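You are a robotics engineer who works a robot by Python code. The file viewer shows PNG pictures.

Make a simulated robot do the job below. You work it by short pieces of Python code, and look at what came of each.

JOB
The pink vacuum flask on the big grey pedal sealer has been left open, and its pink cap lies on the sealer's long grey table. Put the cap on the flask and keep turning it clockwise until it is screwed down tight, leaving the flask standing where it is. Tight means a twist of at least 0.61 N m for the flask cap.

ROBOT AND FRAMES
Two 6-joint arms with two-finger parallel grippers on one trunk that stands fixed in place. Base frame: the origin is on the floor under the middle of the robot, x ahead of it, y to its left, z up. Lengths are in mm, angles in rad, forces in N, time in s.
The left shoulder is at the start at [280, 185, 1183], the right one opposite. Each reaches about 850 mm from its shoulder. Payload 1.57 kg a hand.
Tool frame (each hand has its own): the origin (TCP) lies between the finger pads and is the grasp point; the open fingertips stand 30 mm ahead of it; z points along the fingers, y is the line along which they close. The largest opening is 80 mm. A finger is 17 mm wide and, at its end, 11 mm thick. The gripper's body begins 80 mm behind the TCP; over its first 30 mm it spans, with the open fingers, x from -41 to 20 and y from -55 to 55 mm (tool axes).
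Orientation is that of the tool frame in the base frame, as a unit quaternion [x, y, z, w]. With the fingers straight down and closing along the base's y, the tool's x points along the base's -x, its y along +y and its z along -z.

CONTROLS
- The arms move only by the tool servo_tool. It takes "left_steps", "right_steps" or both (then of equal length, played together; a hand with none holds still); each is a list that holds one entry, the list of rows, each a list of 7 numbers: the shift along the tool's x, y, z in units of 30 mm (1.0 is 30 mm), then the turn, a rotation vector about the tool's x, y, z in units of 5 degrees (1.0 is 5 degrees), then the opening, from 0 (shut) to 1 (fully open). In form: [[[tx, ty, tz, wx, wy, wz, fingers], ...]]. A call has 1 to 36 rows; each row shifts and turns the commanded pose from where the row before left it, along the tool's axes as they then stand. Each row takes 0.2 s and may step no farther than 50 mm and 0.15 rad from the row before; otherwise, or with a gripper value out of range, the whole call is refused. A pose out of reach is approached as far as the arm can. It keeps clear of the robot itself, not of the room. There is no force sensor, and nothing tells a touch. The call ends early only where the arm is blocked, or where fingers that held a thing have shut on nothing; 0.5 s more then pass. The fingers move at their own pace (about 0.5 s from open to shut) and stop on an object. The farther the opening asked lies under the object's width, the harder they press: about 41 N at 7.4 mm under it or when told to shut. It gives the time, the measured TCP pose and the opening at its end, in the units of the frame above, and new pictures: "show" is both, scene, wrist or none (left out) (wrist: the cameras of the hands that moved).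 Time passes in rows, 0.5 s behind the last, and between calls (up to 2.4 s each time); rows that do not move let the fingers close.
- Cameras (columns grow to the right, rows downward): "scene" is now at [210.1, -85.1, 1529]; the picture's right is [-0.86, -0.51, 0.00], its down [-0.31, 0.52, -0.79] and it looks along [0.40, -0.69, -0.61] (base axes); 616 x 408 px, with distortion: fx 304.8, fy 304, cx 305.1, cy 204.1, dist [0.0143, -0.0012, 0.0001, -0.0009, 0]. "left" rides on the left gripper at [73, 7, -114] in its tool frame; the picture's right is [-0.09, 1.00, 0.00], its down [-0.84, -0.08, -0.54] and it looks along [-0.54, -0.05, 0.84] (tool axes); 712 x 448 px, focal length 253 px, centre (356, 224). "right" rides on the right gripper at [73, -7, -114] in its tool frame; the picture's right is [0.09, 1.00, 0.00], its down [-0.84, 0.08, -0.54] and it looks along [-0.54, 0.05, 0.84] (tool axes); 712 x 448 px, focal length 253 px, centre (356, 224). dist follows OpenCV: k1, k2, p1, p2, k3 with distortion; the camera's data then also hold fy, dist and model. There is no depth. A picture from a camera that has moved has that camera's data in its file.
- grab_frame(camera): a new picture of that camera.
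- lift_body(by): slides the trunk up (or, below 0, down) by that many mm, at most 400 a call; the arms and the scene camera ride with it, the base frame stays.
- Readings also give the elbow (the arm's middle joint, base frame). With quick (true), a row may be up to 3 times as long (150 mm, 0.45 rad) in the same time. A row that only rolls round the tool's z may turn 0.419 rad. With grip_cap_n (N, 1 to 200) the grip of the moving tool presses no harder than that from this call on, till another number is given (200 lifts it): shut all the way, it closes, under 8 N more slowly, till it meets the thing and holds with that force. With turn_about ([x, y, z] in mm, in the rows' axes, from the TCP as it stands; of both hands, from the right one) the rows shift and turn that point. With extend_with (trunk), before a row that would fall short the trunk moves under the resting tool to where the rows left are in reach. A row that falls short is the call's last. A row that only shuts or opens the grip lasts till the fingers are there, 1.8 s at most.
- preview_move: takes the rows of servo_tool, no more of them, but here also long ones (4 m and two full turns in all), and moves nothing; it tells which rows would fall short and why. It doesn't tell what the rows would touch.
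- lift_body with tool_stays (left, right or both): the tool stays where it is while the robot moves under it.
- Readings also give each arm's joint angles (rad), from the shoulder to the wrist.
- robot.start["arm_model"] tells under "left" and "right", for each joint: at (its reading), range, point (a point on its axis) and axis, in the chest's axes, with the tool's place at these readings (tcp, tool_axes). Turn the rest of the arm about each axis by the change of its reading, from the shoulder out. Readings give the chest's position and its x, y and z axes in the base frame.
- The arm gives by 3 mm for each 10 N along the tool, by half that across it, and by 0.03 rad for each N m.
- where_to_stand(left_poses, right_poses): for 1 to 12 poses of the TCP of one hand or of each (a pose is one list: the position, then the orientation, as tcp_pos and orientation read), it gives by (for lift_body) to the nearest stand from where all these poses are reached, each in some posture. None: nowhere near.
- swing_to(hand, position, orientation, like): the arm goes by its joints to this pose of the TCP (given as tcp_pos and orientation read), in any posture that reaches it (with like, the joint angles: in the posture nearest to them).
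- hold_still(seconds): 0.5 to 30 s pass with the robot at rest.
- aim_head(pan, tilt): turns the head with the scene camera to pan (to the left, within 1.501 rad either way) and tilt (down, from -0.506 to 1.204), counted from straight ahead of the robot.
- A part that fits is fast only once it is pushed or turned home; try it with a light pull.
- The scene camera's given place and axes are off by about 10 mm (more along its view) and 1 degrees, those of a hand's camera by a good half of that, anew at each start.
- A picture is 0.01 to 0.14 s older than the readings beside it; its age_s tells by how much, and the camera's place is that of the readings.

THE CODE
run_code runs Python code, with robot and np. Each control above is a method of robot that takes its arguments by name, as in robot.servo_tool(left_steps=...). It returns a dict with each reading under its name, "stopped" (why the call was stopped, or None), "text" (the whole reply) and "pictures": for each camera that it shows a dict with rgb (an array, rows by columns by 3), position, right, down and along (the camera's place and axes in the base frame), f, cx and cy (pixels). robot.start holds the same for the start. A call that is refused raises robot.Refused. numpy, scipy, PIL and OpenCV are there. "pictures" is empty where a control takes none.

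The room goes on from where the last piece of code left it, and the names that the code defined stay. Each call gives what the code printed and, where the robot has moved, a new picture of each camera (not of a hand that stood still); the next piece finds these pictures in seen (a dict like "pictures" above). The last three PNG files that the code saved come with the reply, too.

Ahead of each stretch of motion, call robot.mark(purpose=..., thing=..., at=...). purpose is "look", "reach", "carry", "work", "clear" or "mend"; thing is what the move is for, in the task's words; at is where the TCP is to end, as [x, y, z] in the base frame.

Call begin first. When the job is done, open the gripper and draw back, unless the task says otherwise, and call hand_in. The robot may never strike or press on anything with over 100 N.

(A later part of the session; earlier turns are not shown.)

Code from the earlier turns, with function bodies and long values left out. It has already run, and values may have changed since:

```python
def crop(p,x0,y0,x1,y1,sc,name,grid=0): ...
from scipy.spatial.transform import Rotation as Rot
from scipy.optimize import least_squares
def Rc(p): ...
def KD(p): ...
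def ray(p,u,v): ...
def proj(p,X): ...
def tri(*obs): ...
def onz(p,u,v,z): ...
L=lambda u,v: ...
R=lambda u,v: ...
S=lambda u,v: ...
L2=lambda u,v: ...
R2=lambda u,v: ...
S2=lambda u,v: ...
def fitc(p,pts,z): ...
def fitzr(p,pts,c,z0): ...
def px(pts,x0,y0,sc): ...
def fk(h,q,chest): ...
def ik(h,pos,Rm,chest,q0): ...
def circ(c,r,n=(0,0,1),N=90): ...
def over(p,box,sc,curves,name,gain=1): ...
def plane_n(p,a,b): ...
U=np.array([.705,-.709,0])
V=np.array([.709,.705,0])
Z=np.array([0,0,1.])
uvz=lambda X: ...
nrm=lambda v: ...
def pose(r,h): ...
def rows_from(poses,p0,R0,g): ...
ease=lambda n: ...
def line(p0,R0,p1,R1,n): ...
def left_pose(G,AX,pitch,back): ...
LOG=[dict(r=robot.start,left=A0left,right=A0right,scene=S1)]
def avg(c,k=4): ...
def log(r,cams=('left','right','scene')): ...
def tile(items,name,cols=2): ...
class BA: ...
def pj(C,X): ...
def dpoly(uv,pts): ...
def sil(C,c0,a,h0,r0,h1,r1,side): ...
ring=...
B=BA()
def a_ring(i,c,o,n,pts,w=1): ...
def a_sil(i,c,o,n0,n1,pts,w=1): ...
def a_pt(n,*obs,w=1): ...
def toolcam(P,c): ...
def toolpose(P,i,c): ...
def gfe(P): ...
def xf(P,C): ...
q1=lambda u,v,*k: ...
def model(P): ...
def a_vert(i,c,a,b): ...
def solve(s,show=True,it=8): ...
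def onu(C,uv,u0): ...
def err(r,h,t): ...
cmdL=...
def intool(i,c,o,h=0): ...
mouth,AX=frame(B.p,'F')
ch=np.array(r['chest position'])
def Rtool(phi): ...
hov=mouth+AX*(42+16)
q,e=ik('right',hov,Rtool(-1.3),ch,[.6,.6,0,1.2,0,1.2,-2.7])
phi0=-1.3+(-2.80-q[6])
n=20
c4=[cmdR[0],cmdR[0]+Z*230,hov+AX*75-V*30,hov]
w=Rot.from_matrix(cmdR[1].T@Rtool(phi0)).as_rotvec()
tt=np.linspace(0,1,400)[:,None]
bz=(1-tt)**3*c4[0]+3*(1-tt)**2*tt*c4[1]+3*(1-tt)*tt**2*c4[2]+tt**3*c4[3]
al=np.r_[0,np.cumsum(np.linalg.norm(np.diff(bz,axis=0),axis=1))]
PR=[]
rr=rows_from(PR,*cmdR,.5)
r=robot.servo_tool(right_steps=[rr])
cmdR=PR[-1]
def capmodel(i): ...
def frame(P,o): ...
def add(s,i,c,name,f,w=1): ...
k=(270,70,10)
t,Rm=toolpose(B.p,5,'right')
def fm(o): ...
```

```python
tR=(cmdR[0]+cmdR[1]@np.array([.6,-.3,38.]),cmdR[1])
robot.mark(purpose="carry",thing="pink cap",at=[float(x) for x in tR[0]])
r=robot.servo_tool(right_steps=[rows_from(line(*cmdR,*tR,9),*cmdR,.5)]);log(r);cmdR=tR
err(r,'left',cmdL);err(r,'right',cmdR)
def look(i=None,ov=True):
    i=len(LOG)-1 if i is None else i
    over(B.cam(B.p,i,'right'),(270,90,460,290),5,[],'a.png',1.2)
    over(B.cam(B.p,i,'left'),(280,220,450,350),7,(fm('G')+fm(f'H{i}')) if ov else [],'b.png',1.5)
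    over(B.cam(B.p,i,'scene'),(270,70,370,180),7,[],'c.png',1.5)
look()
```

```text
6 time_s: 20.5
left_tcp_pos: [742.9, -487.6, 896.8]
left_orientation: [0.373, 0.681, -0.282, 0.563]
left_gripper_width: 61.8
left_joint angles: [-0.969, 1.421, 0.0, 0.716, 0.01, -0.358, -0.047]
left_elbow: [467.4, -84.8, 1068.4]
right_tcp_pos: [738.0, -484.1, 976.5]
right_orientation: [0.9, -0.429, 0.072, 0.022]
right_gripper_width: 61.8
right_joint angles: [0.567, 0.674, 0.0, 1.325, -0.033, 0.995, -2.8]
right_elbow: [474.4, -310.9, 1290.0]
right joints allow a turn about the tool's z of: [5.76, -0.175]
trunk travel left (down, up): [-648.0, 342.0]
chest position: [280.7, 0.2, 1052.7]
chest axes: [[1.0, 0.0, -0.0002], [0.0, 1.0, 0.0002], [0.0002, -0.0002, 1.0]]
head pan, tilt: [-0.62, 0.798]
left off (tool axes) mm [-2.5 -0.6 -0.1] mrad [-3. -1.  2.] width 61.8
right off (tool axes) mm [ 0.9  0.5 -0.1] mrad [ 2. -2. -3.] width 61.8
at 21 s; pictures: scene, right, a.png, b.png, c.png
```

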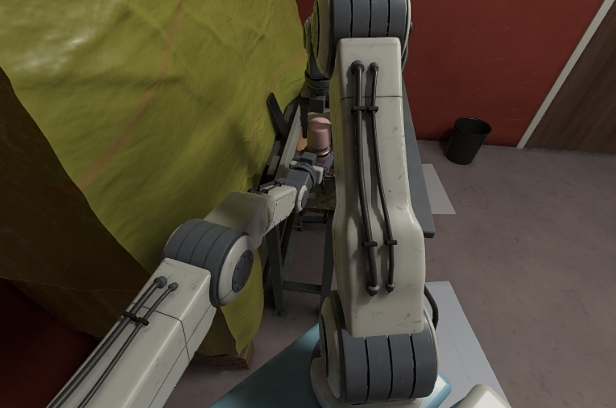

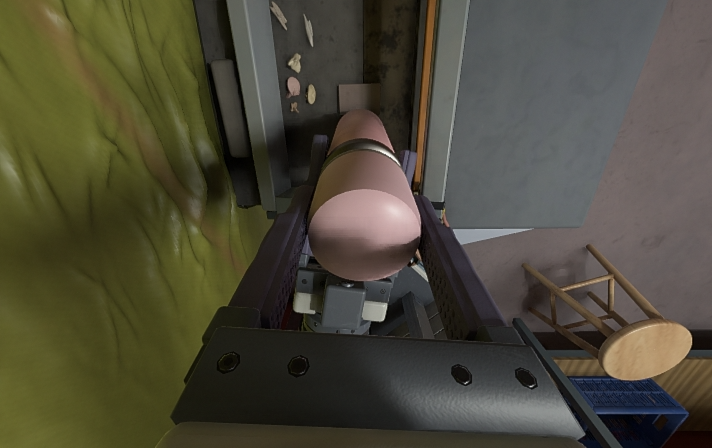

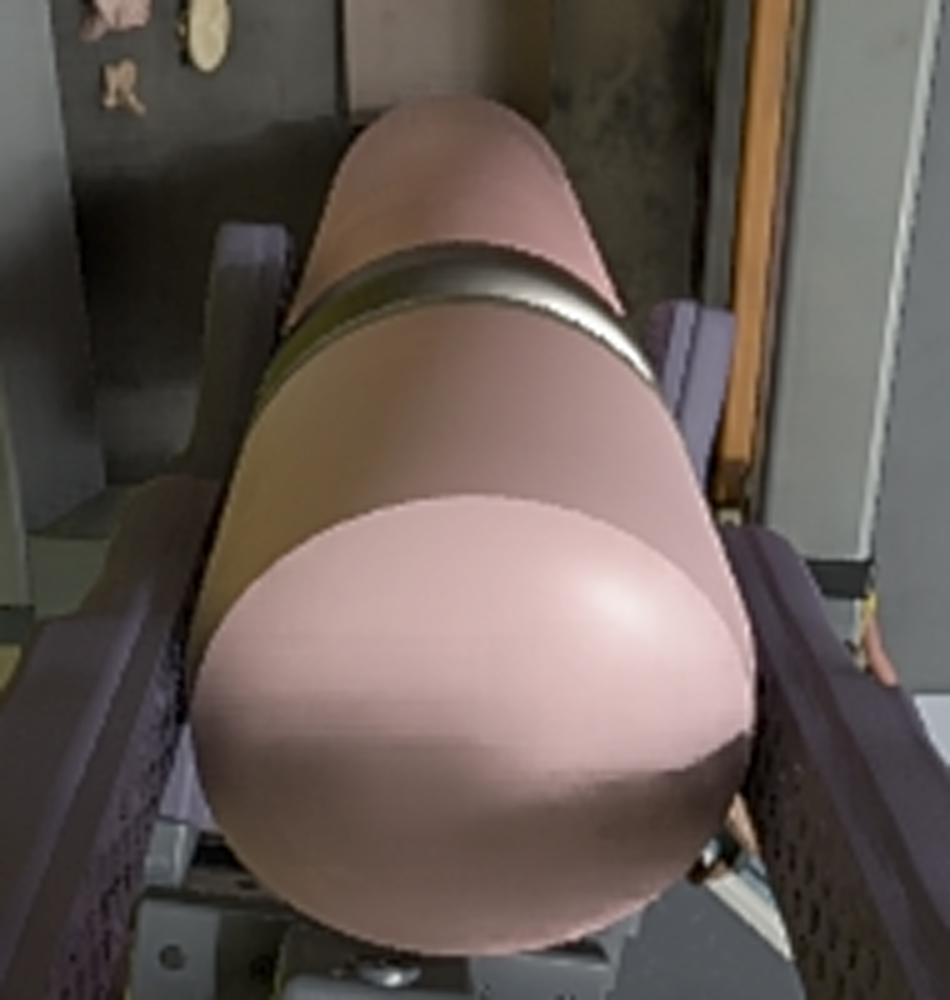

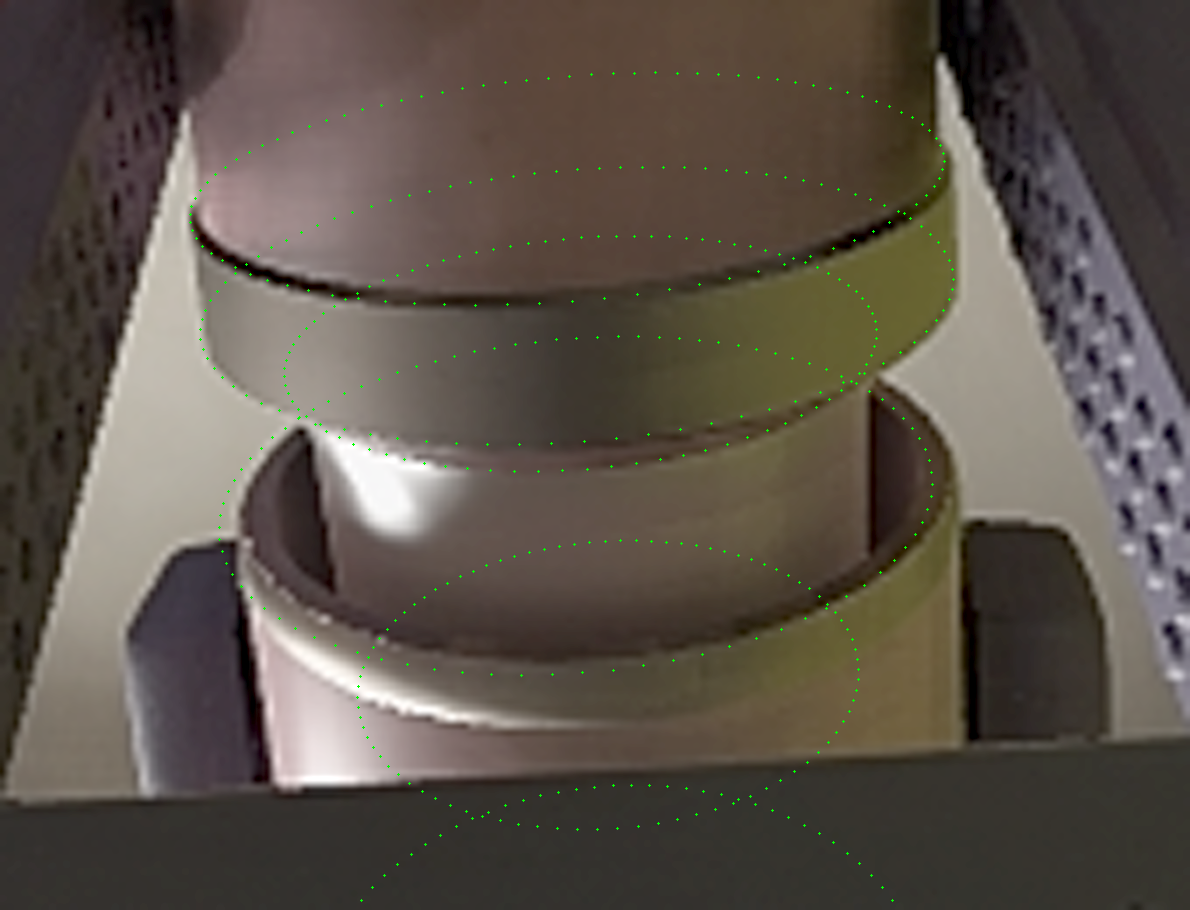

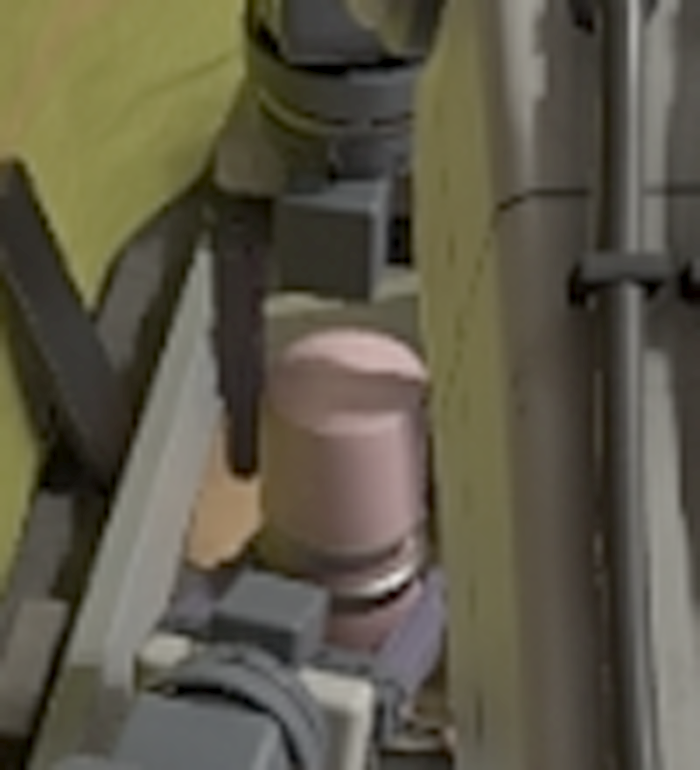

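```python
CL=B.cam(B.p,5,'left');Gc,Ga=frame(B.p,'G')
RG=np.array([nrm(U-(U@Ga)*Ga),np.cross(Ga,nrm(U-(U@Ga)*Ga)),Ga]).T
def rimfit(pts,rad=None):
    f=lambda a:dpoly(pj(CL,circ(Gc+RG@a[:3],rad or a[3],Ga,145)),pts)
    s=least_squares(f,[0,0,-25]+([] if rad else [31.5]));return s.x.round(2),np.abs(s.fun).max().round(2)
pts=px([(238,530),(262,460),(300,425),(885,378),(935,425),(958,490),(925,553),(830,612),(700,650),(560,662),(420,652),(310,615),(255,575)],280,220,7)
print(rimfit(pts),rimfit(pts,31.7),RG.T@cmdR[1])
C6=toolcam(B.p,'right')
pts=px([(295,320),(360,265),(460,240),(560,265),(620,312)],270,90,5)
for zz in (65.8,66.8,67.8):
    print(least_squares(lambda a:dpoly(pj(C6,circ([a[0],a[1],zz],B.p['bb'][1])),pts),[0,0]).x)
```

```text
(array([40.85, -8.69,  0.84, 40.11]), np.float64(0.7)) (array([  2.78,  -0.56, -18.47]), np.float64(0.7)) [[ 0.995 -0.104  0.002]
 [-0.104 -0.995  0.002]
 [ 0.002 -0.002 -1.   ]]
[ 1.13  -0.208]
[ 0.918 -0.171]
[ 0.707 -0.133]
at 21 s; pictures: none, as the robot has not moved
```

```python
print(rimfit(px([(238,530),(262,460),(300,425),(885,378),(935,425),(958,490),(925,553),(830,612),(700,650),(560,662),(420,652),(310,615),(255,575)],280,220,7),31.1))
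tR=(cmdR[0]+cmdR[1]@np.array([0,0,13.]),cmdR[1])
robot.mark(purpose="carry",thing="pink cap",at=[float(x) for x in tR[0]])
r=robot.servo_tool(right_steps=[rows_from(line(*cmdR,*tR,5),*cmdR,.5)]);log(r);cmdR=tR
err(r,'left',cmdL);err(r,'right',cmdR);look(ov=False)
```

```text
(array([  0.07,   0.02, -19.85]), np.float64(0.7))
7 time_s: 21.8
left_tcp_pos: [742.9, -487.9, 896.9]
left_orientation: [0.374, 0.681, -0.282, 0.562]
left_gripper_width: 61.8
left_joint angles: [-0.969, 1.422, 0.0, 0.71, 0.01, -0.354, -0.044]
left_elbow: [465.3, -87.8, 1066.0]
right_tcp_pos: [738.2, -483.0, 965.3]
right_orientation: [0.9, -0.43, 0.073, 0.023]
right_gripper_width: 61.8
right_joint angles: [0.569, 0.689, 0.0, 1.335, -0.031, 0.969, -2.801]
right_elbow: [480.0, -311.5, 1282.6]
right joints allow a turn about the tool's z of: [5.76, -0.175]
trunk travel left (down, up): [-648.0, 342.0]
chest position: [280.6, 0.3, 1052.8]
chest axes: [[1.0, 0.0, -0.0001], [0.0, 1.0, 0.0001], [0.0001, -0.0001, 1.0]]
head pan, tilt: [-0.62, 0.798]
left off (tool axes) mm [-2.7 -0.8  0.1] mrad [-1.  1.  3.] width 61.8
right off (tool axes) mm [-1.5 -0.1 -2.2] mrad [ 1.  1. -1.] width 61.8
at 22 s; pictures: scene, right, a.png, b.png, c.png
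```

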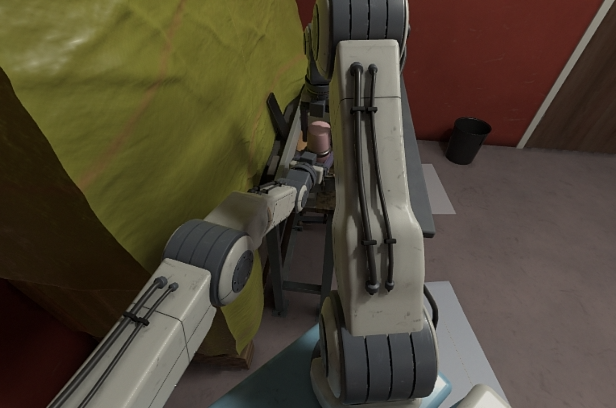

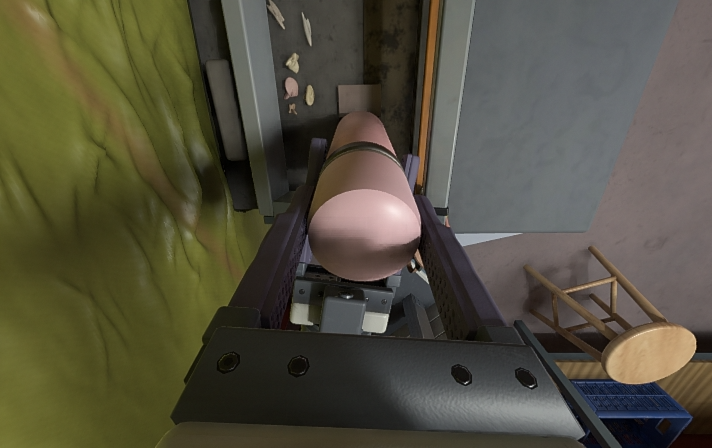

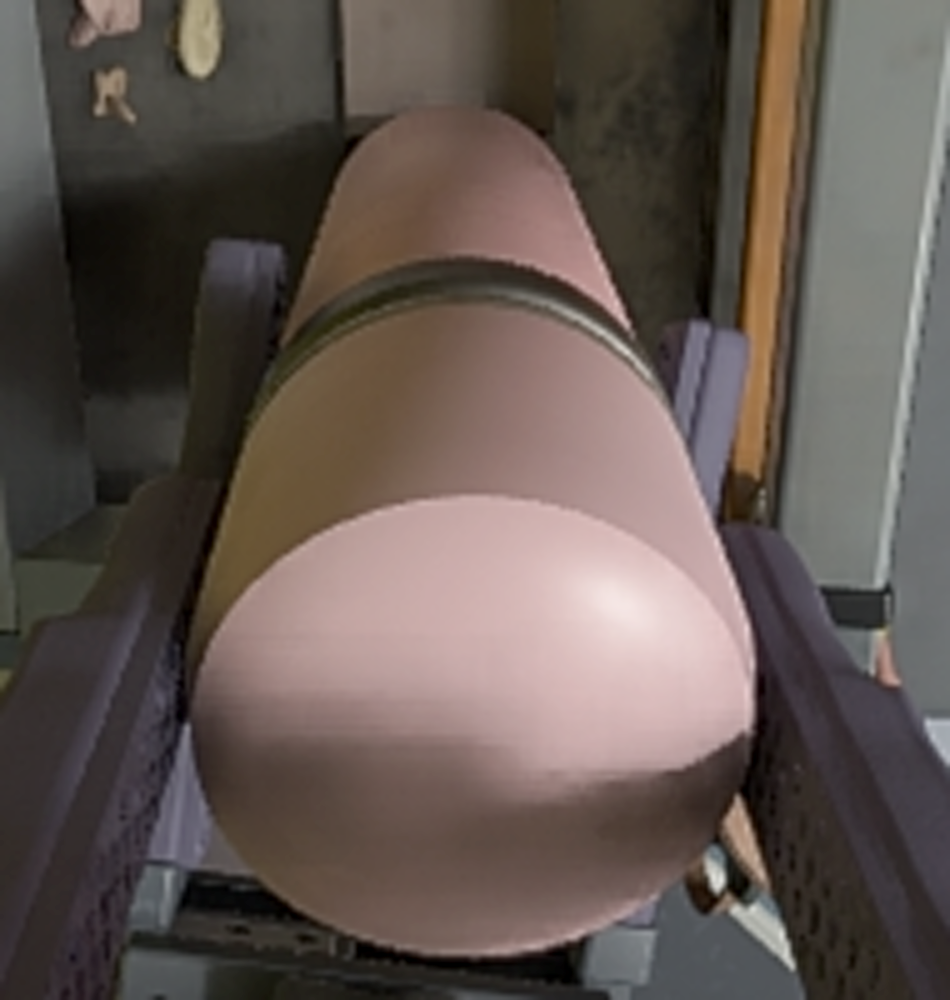

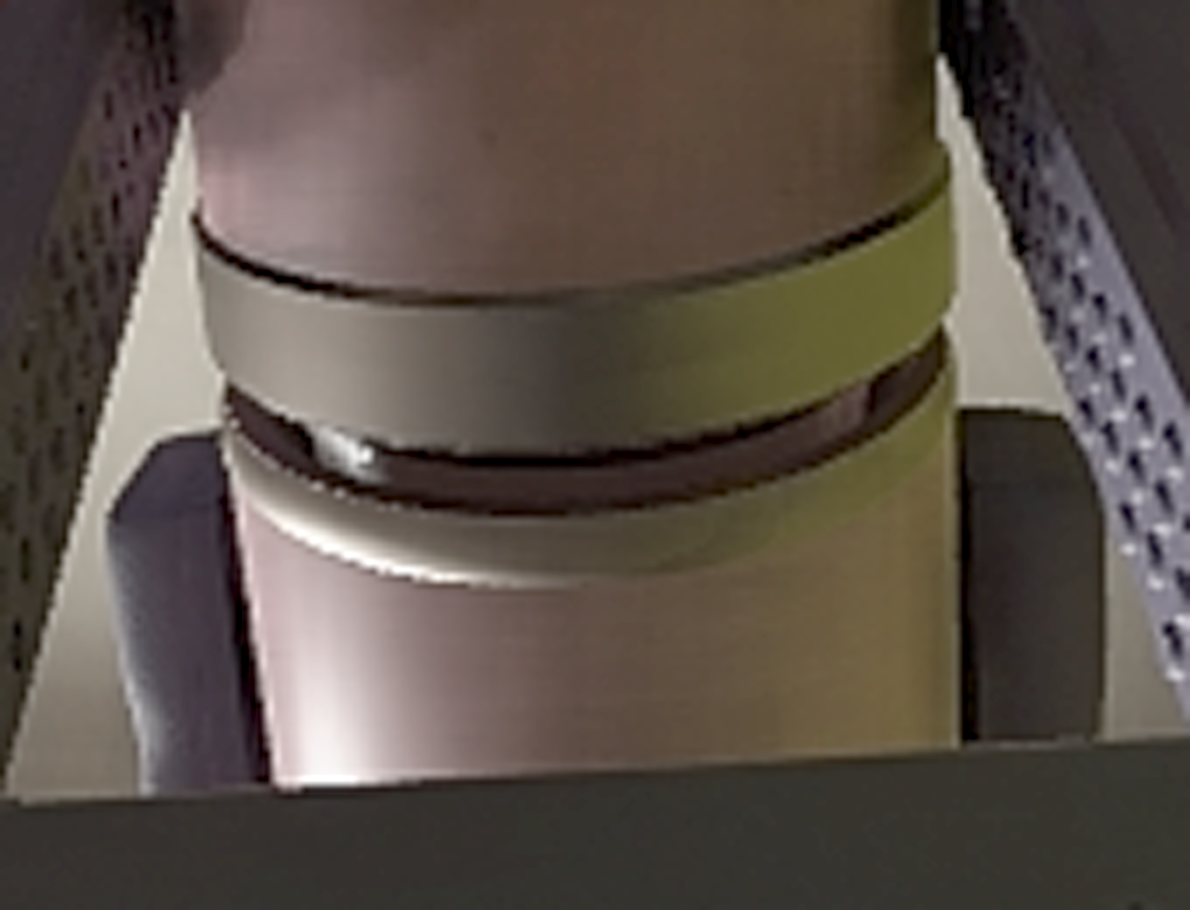

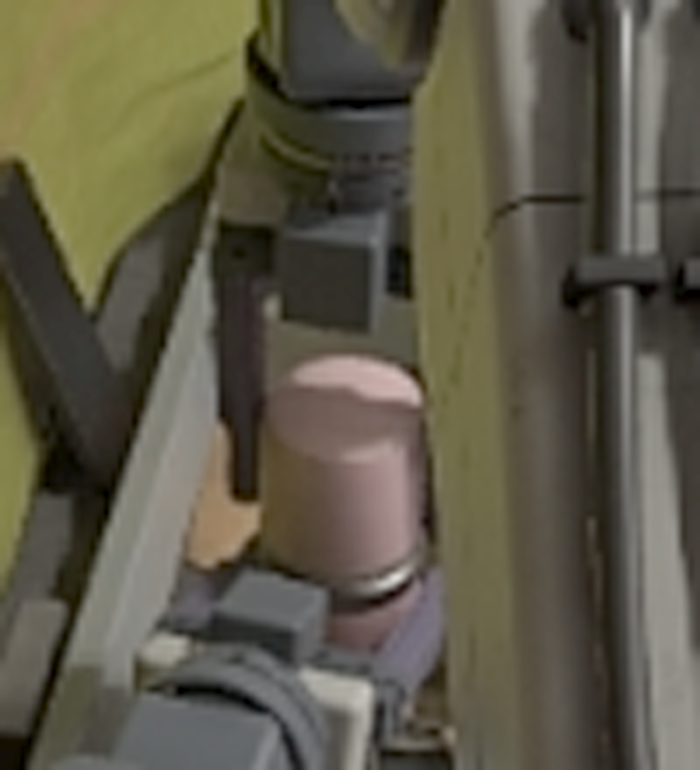

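```python
print(rimfit(px([(222,405),(240,440),(300,476),(400,505),(540,517),(680,502),(800,465),(900,410),(952,350)],280,220,7),31.1))
from scipy.ndimage import map_coordinates,gaussian_filter1d
def unwrap(p,rad=31.1,hs=np.arange(-80,-10,.2),an=np.radians(np.arange(-70,70.1,.5))):
    w=RG.T@(CL['position']-Gc);a0=np.arctan2(w[1],w[0])
    H,A=np.meshgrid(hs,an+a0,indexing='ij');X=Gc+np.stack([rad*np.cos(A),rad*np.sin(A),H],-1).reshape(-1,3)@RG.T
    uv=pj(CL,X);return hs,np.stack([map_coordinates(p['rgb'][...,c].astype(float),[uv[:,1],uv[:,0]],order=3).reshape(H.shape) for c in range(3)],-1)
def edges(i):
    hs,im=unwrap(LOG[i]['left']);out=[]
    for sl in(slice(30,90),slice(110,170),slice(190,250)):
        g=gaussian_filter1d(im[:,sl].mean((1,2)),1.5,order=1)
        pk=[j for j in range(1,len(g)-1) if g[j]>g[j-1] and g[j]>=g[j+1] and g[j]>1.2 and hs[j]>-52]
        out.append([round(float(hs[j]),1) for j in pk])
    print(i,out)
edges(6);edges(7)
```

```text
(array([  0.02,  -0.27, -31.84]), np.float64(0.83))
6 [[-46.8, -36.4, -20.6], [-47.0, -36.4, -35.0, -20.4, -15.8], [-49.2, -47.0, -36.6, -20.6, -17.0, -13.8, -10.6]]
7 [[-47.0, -37.6, -31.8], [-47.0, -35.2, -31.6, -27.0], [-49.2, -47.0, -37.6, -31.8, -27.6, -25.2, -10.6]]
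at 22 s; pictures: none, as the robot has not moved
```

```python
R_seat=cmdR[1].copy();turned=0
def twist(steps,g=.5):
    global cmdR,turned,r
    rows=[[0,0,dz/30,0,0,a/5,g] for a,dz in steps]
    A=sum(a for a,_ in steps);D=sum(d for _,d in steps)
    t=(cmdR[0]+cmdR[1][:,2]*D,cmdR[1]@Rot.from_rotvec([0,0,np.radians(A)]).as_matrix())
    robot.mark(purpose="work",thing="pink cap",at=[float(x) for x in t[0]])
    r=robot.servo_tool(right_steps=[rows]);log(r);cmdR=t;turned+=A
    print('turned',turned,r['stopped']);err(r,'left',cmdL);err(r,'right',cmdR);edges(len(LOG)-1);look(ov=False)
twist([(3,.6),(8,.7)]+[(14,0)]*12+[(8,.4),(3,.1)])
```

```text
8 time_s: 25.6
left_tcp_pos: [742.6, -487.5, 896.8]
left_orientation: [0.373, 0.68, -0.282, 0.564]
left_gripper_width: 61.8
left_joint angles: [-0.969, 1.421, 0.0, 0.717, 0.007, -0.363, -0.044]
left_elbow: [465.3, -87.8, 1066.0]
right_tcp_pos: [738.2, -485.7, 964.2]
right_orientation: [0.506, 0.859, -0.018, 0.074]
right_gripper_width: 61.8
right_joint angles: [0.567, 0.695, 0.0, 1.332, -0.037, 0.965, 0.515]
right_elbow: [478.9, -314.1, 1280.9]
right joints allow a turn about the tool's z of: [2.443, -3.491]
trunk travel left (down, up): [-648.0, 342.0]
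chest position: [280.6, 0.2, 1052.7]
chest axes: [[1.0, 0.0, -0.0001], [0.0, 1.0, 0.0001], [0.0001, -0.0001, 1.0]]
head pan, tilt: [-0.62, 0.798]
turned 190 None
left off (tool axes) mm [-2.5 -0.8 -0.4] mrad [-3. -4.  3.] width 61.8
right off (tool axes) mm [-0.7 -1.5 -2.6] mrad [ 2. -1. -3.] width 61.8
8 [[-47.0, -33.8, -28.8], [-47.2, -35.2, -33.8, -29.0], [-49.2, -47.0, -37.4, -34.0, -29.4, -27.4]]
at 26 s; pictures: scene, right, a.png, b.png, c.png
```

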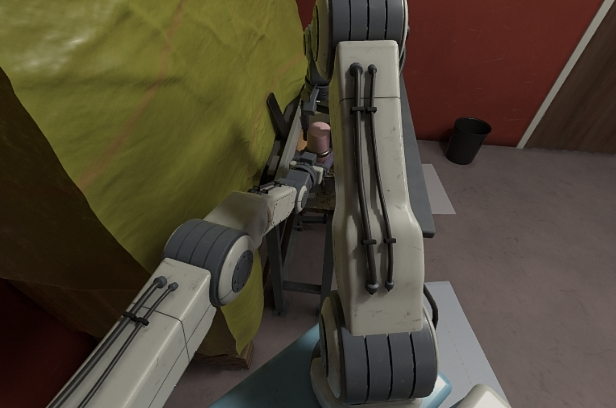

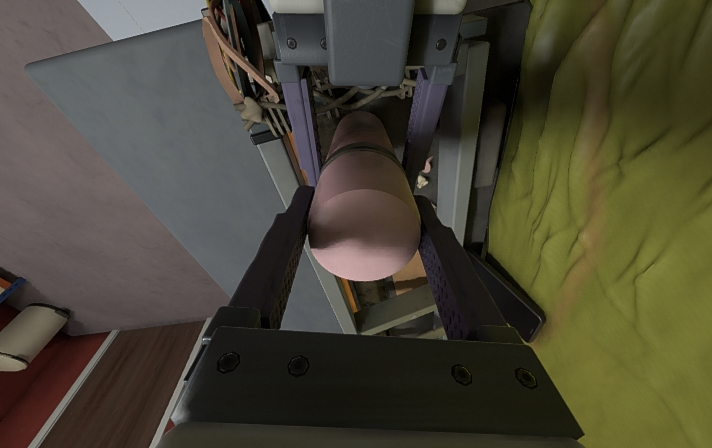

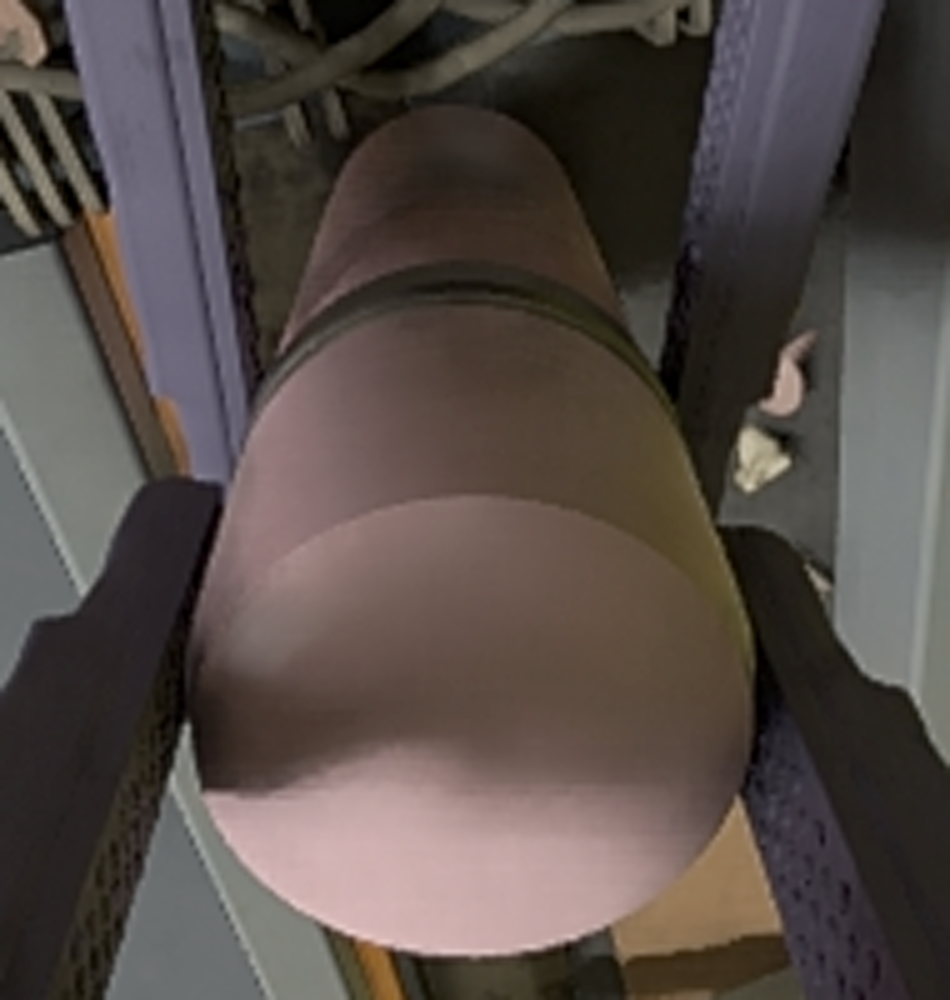

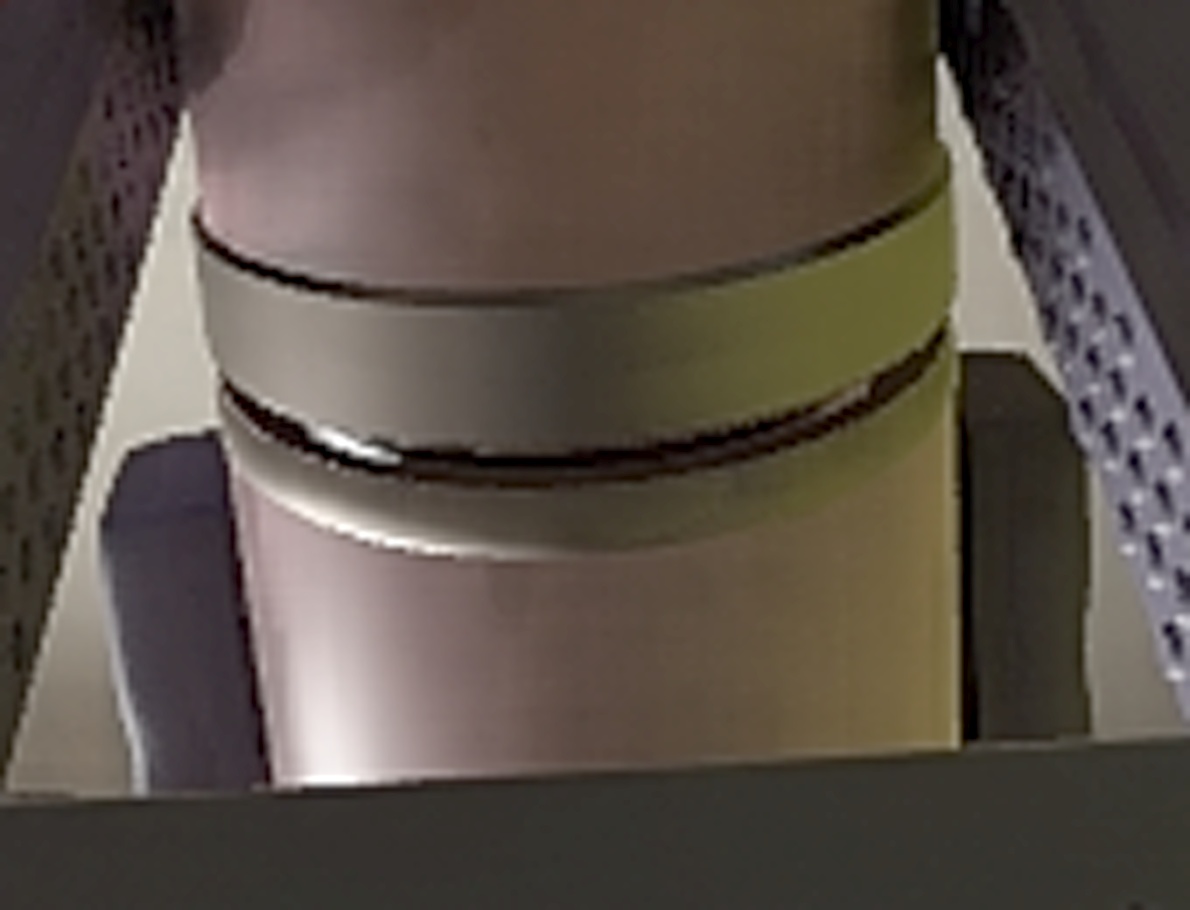

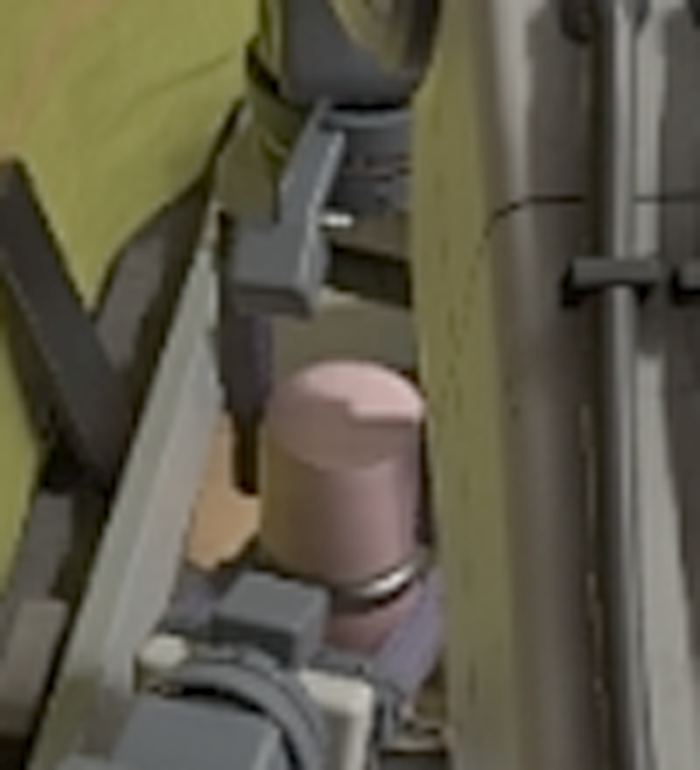

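```python
twist([(4,.3),(8,.4)]+[(12,0)]*5+[(8,.3),(8,0),(5,0),(2,0)])
```

```text
9 time_s: 28.4
left_tcp_pos: [743.3, -487.6, 896.8]
left_orientation: [0.373, 0.682, -0.283, 0.562]
left_gripper_width: 61.8
left_joint angles: [-0.967, 1.422, 0.0, 0.71, 0.002, -0.354, -0.037]
left_elbow: [465.3, -87.8, 1066.0]
right_tcp_pos: [739.1, -485.9, 962.0]
right_orientation: [0.976, 0.206, 0.043, 0.062]
right_gripper_width: 61.8
right_joint angles: [0.569, 0.696, 0.0, 1.335, -0.033, 0.962, 2.173]
right_elbow: [478.9, -314.1, 1280.9]
right joints allow a turn about the tool's z of: [0.698, -5.061]
trunk travel left (down, up): [-648.0, 342.0]
chest position: [280.7, 0.3, 1052.7]
chest axes: [[1.0, 0.0, -0.0002], [0.0, 1.0, 0.0001], [0.0002, -0.0001, 1.0]]
head pan, tilt: [-0.62, 0.798]
turned 285 None
left off (tool axes) mm [-2.6 -0.3  0.1] mrad [-1.  0. -1.] width 61.8
right off (tool axes) mm [-0.8  1.1 -1.3] mrad [ 1. -1.  0.] width 61.8
9 [[-47.0, -37.6, -35.0, -29.6], [-47.2, -34.8, -30.2, -22.0, -12.4], [-49.4, -47.0, -37.4, -35.0, -30.6, -28.4]]
at 28 s; pictures: scene, right, a.png, b.png, c.png
```

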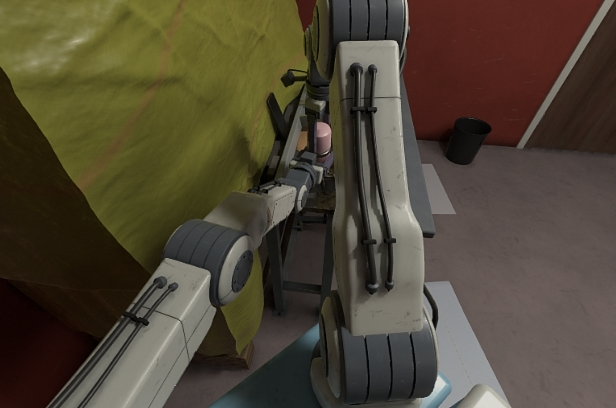

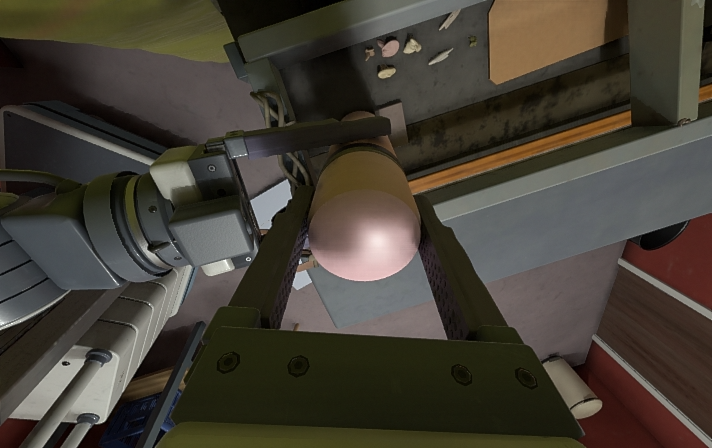

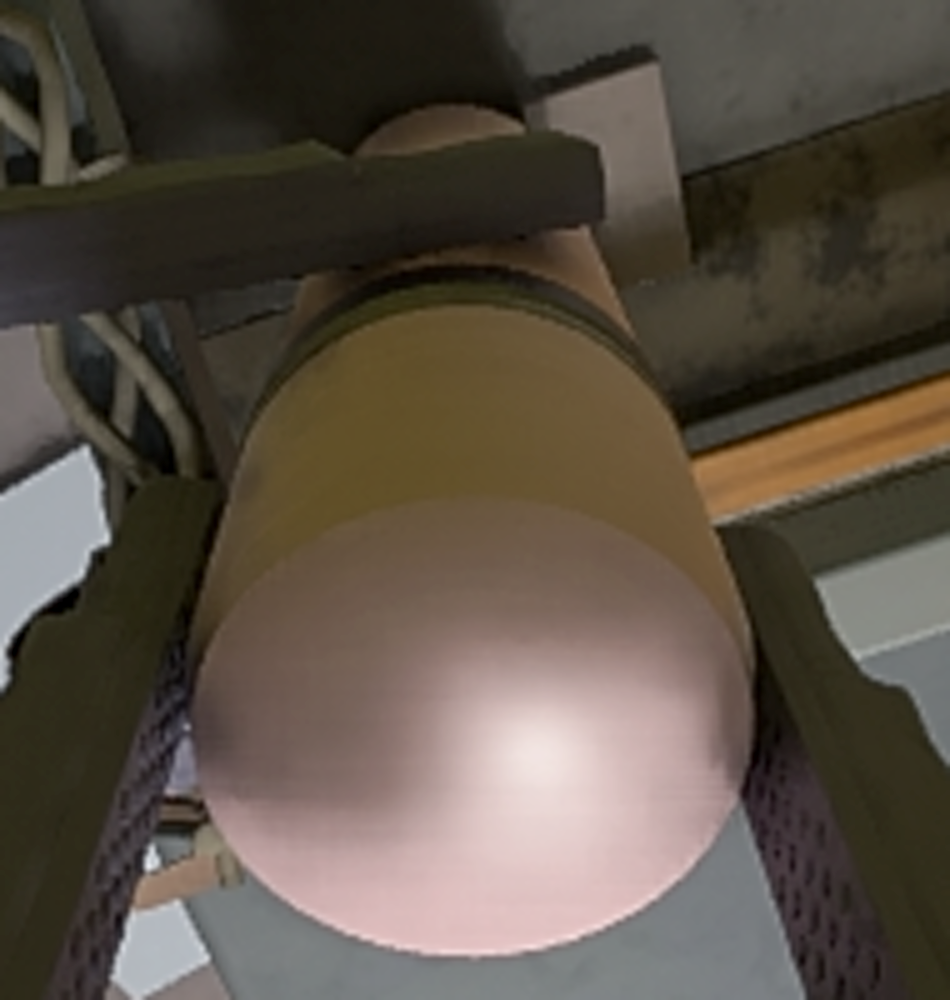

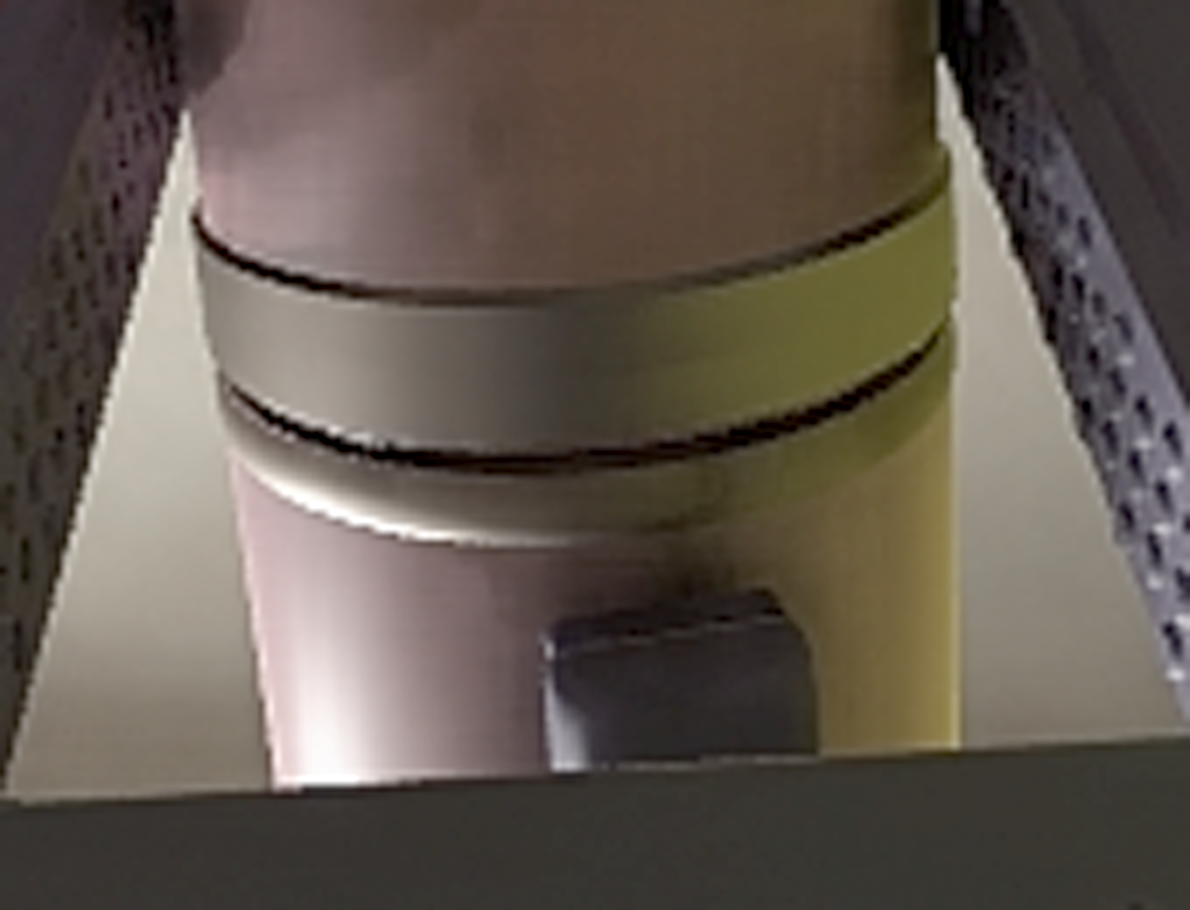

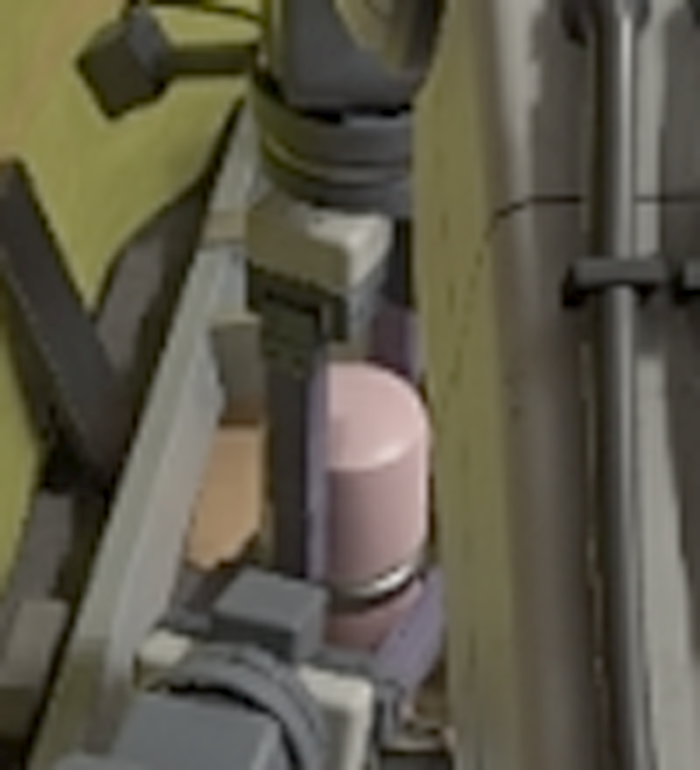

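```python
twist([(3,.1),(6,.1),(7,.1),(7,.1),(7,0),(6,0),(3,0)])
```

```text
10 time_s: 30.2
left_tcp_pos: [743.2, -488.0, 896.9]
left_orientation: [0.374, 0.682, -0.283, 0.562]
left_gripper_width: 61.8
left_joint angles: [-0.969, 1.422, 0.0, 0.709, 0.003, -0.351, -0.038]
left_elbow: [465.3, -87.8, 1066.0]
right_tcp_pos: [739.0, -485.8, 961.6]
right_orientation: [0.989, -0.128, 0.062, 0.043]
right_gripper_width: 61.8
right_joint angles: [0.569, 0.695, 0.0, 1.339, -0.033, 0.958, 2.848]
right_elbow: [478.9, -314.1, 1280.9]
right joints allow a turn about the tool's z of: [0.175, -5.76]
trunk travel left (down, up): [-648.0, 342.0]
chest position: [280.7, 0.2, 1052.7]
chest axes: [[1.0, 0.0, -0.0002], [0.0, 1.0, 0.0002], [0.0002, -0.0002, 1.0]]
head pan, tilt: [-0.62, 0.798]
turned 324 None
left off (tool axes) mm [-2.7 -0.6  0.3] mrad [-0.  1.  1.] width 61.8
right off (tool axes) mm [-0.1  1.3 -1.3] mrad [ 3.  0. -7.] width 61.8
10 [[-47.0, -37.6, -35.4], [-47.2, -35.2, -30.6], [-49.4, -47.0, -37.4, -35.4, -31.0, -28.8, -10.6]]
at 30 s; pictures: scene, right, a.png, b.png, c.png
```

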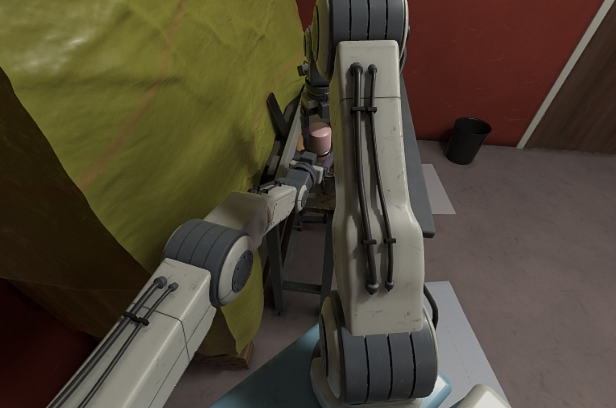

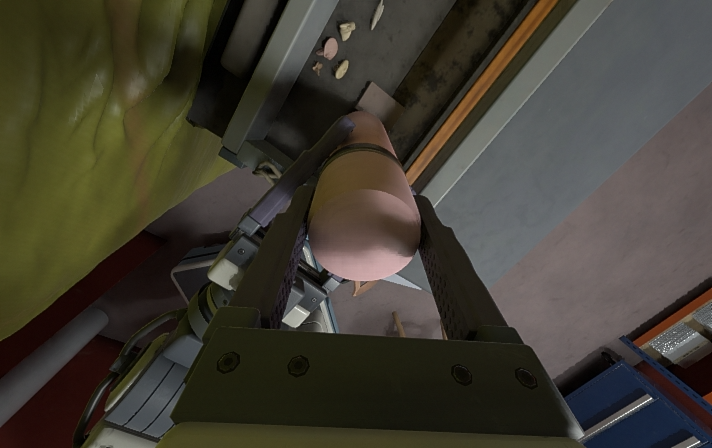

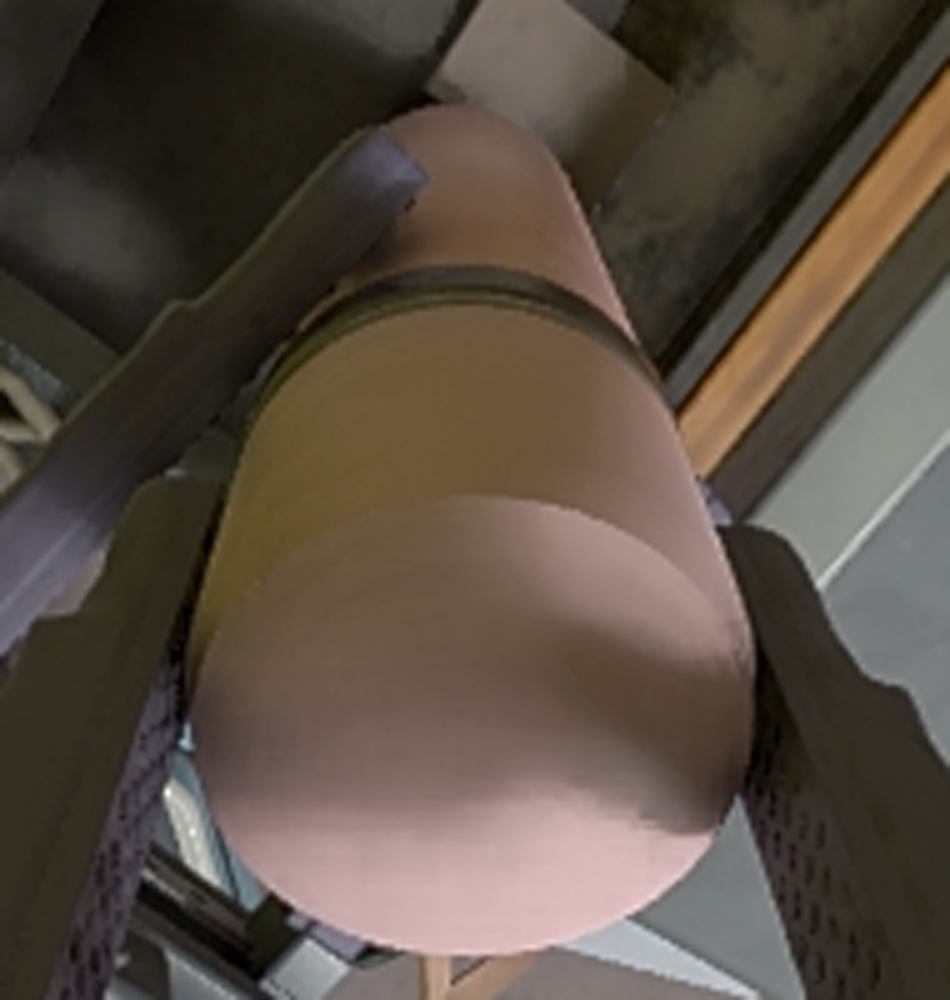

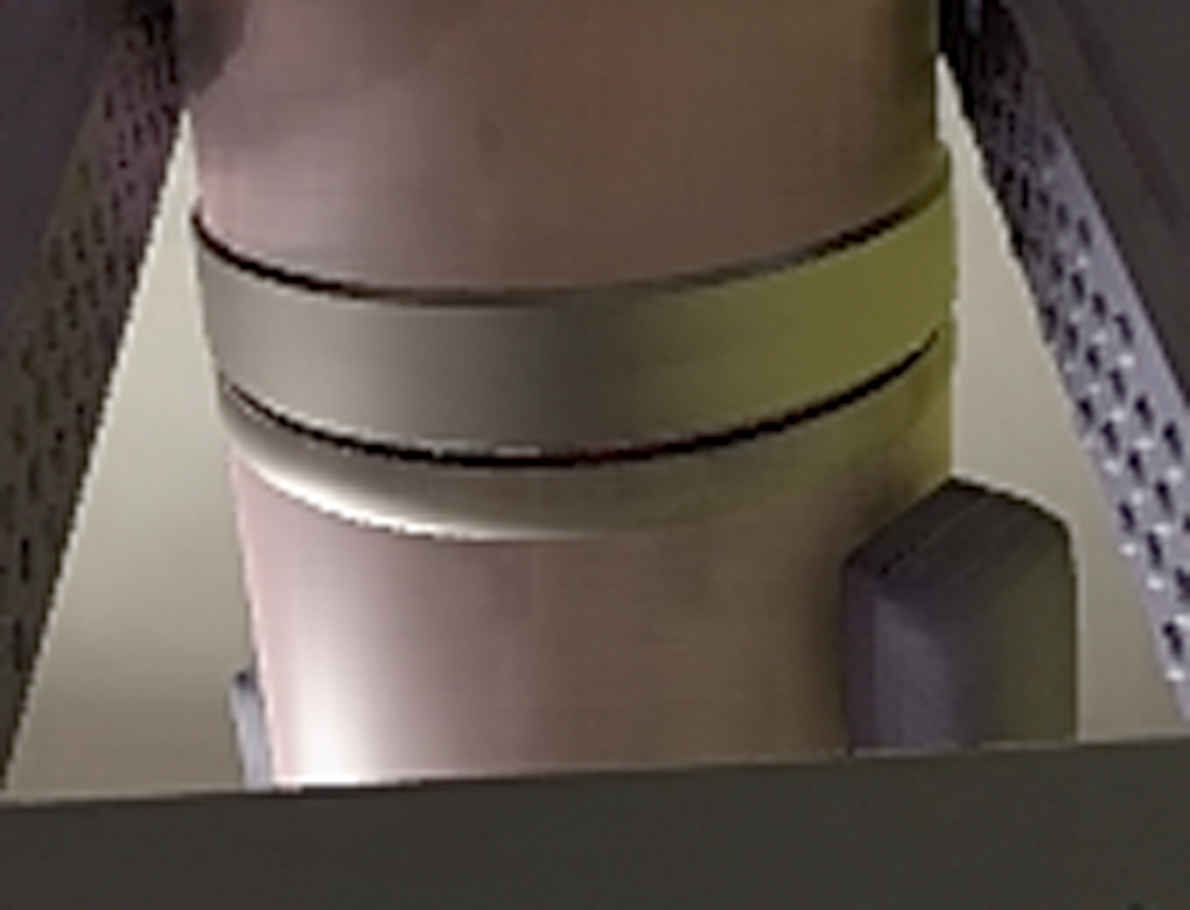

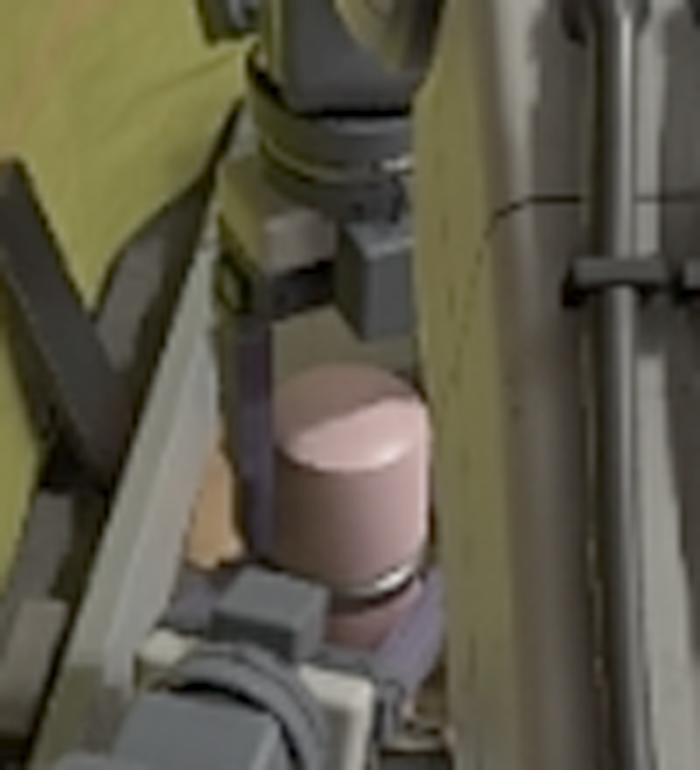

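```python
steps=[-6,-16,-22,-22,-22,-22,-17,-7]
rows=[[0,0,-1/30,0,0,0,.94],[0,0,0,0,0,0,.94],[0,0,0,0,0,0,.94]]+[[0,0,0,0,0,a/5,.94] for a in steps]+[[0,0,0,0,0,0,g] for g in(.86,.78,.7,.5)]
t=(cmdR[0]-cmdR[1][:,2]*1,cmdR[1]@Rot.from_rotvec([0,0,np.radians(sum(steps))]).as_matrix())
robot.mark(purpose="work",thing="pink cap",at=[float(x) for x in t[0]])
r=robot.servo_tool(right_steps=[rows]);log(r);cmdR=t
err(r,'left',cmdL);err(r,'right',cmdR);edges(len(LOG)-1);look(ov=False)
```

```text
11 time_s: 34.3
left_tcp_pos: [743.0, -488.2, 896.8]
left_orientation: [0.373, 0.682, -0.281, 0.563]
left_gripper_width: 61.8
left_joint angles: [-0.969, 1.422, 0.0, 0.709, 0.01, -0.353, -0.047]
left_elbow: [465.3, -87.8, 1066.0]
right_tcp_pos: [738.8, -485.2, 961.3]
right_orientation: [0.506, 0.859, -0.017, 0.074]
right_gripper_width: 61.3
right_joint angles: [0.567, 0.695, 0.0, 1.339, -0.037, 0.958, 0.515]
right_elbow: [478.9, -314.1, 1280.9]
right joints allow a turn about the tool's z of: [2.443, -3.491]
trunk travel left (down, up): [-648.0, 342.0]
chest position: [280.7, 0.2, 1052.7]
chest axes: [[1.0, 0.0, -0.0002], [0.0, 1.0, 0.0002], [0.0002, -0.0002, 1.0]]
head pan, tilt: [-0.62, 0.798]
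left off (tool axes) mm [-2.6 -0.9  0.4] mrad [-5.  1.  2.] width 61.8
right off (tool axes) mm [-0.2 -0.9 -0.1] mrad [ 1.  0. -3.] width 61.3
11 [[-47.0, -37.6, -35.4, -30.0], [-47.2, -35.2, -30.6], [-49.4, -47.0, -37.4, -35.4, -31.0, -28.8]]
at 34 s; pictures: scene, right, a.png, b.png, c.png
```

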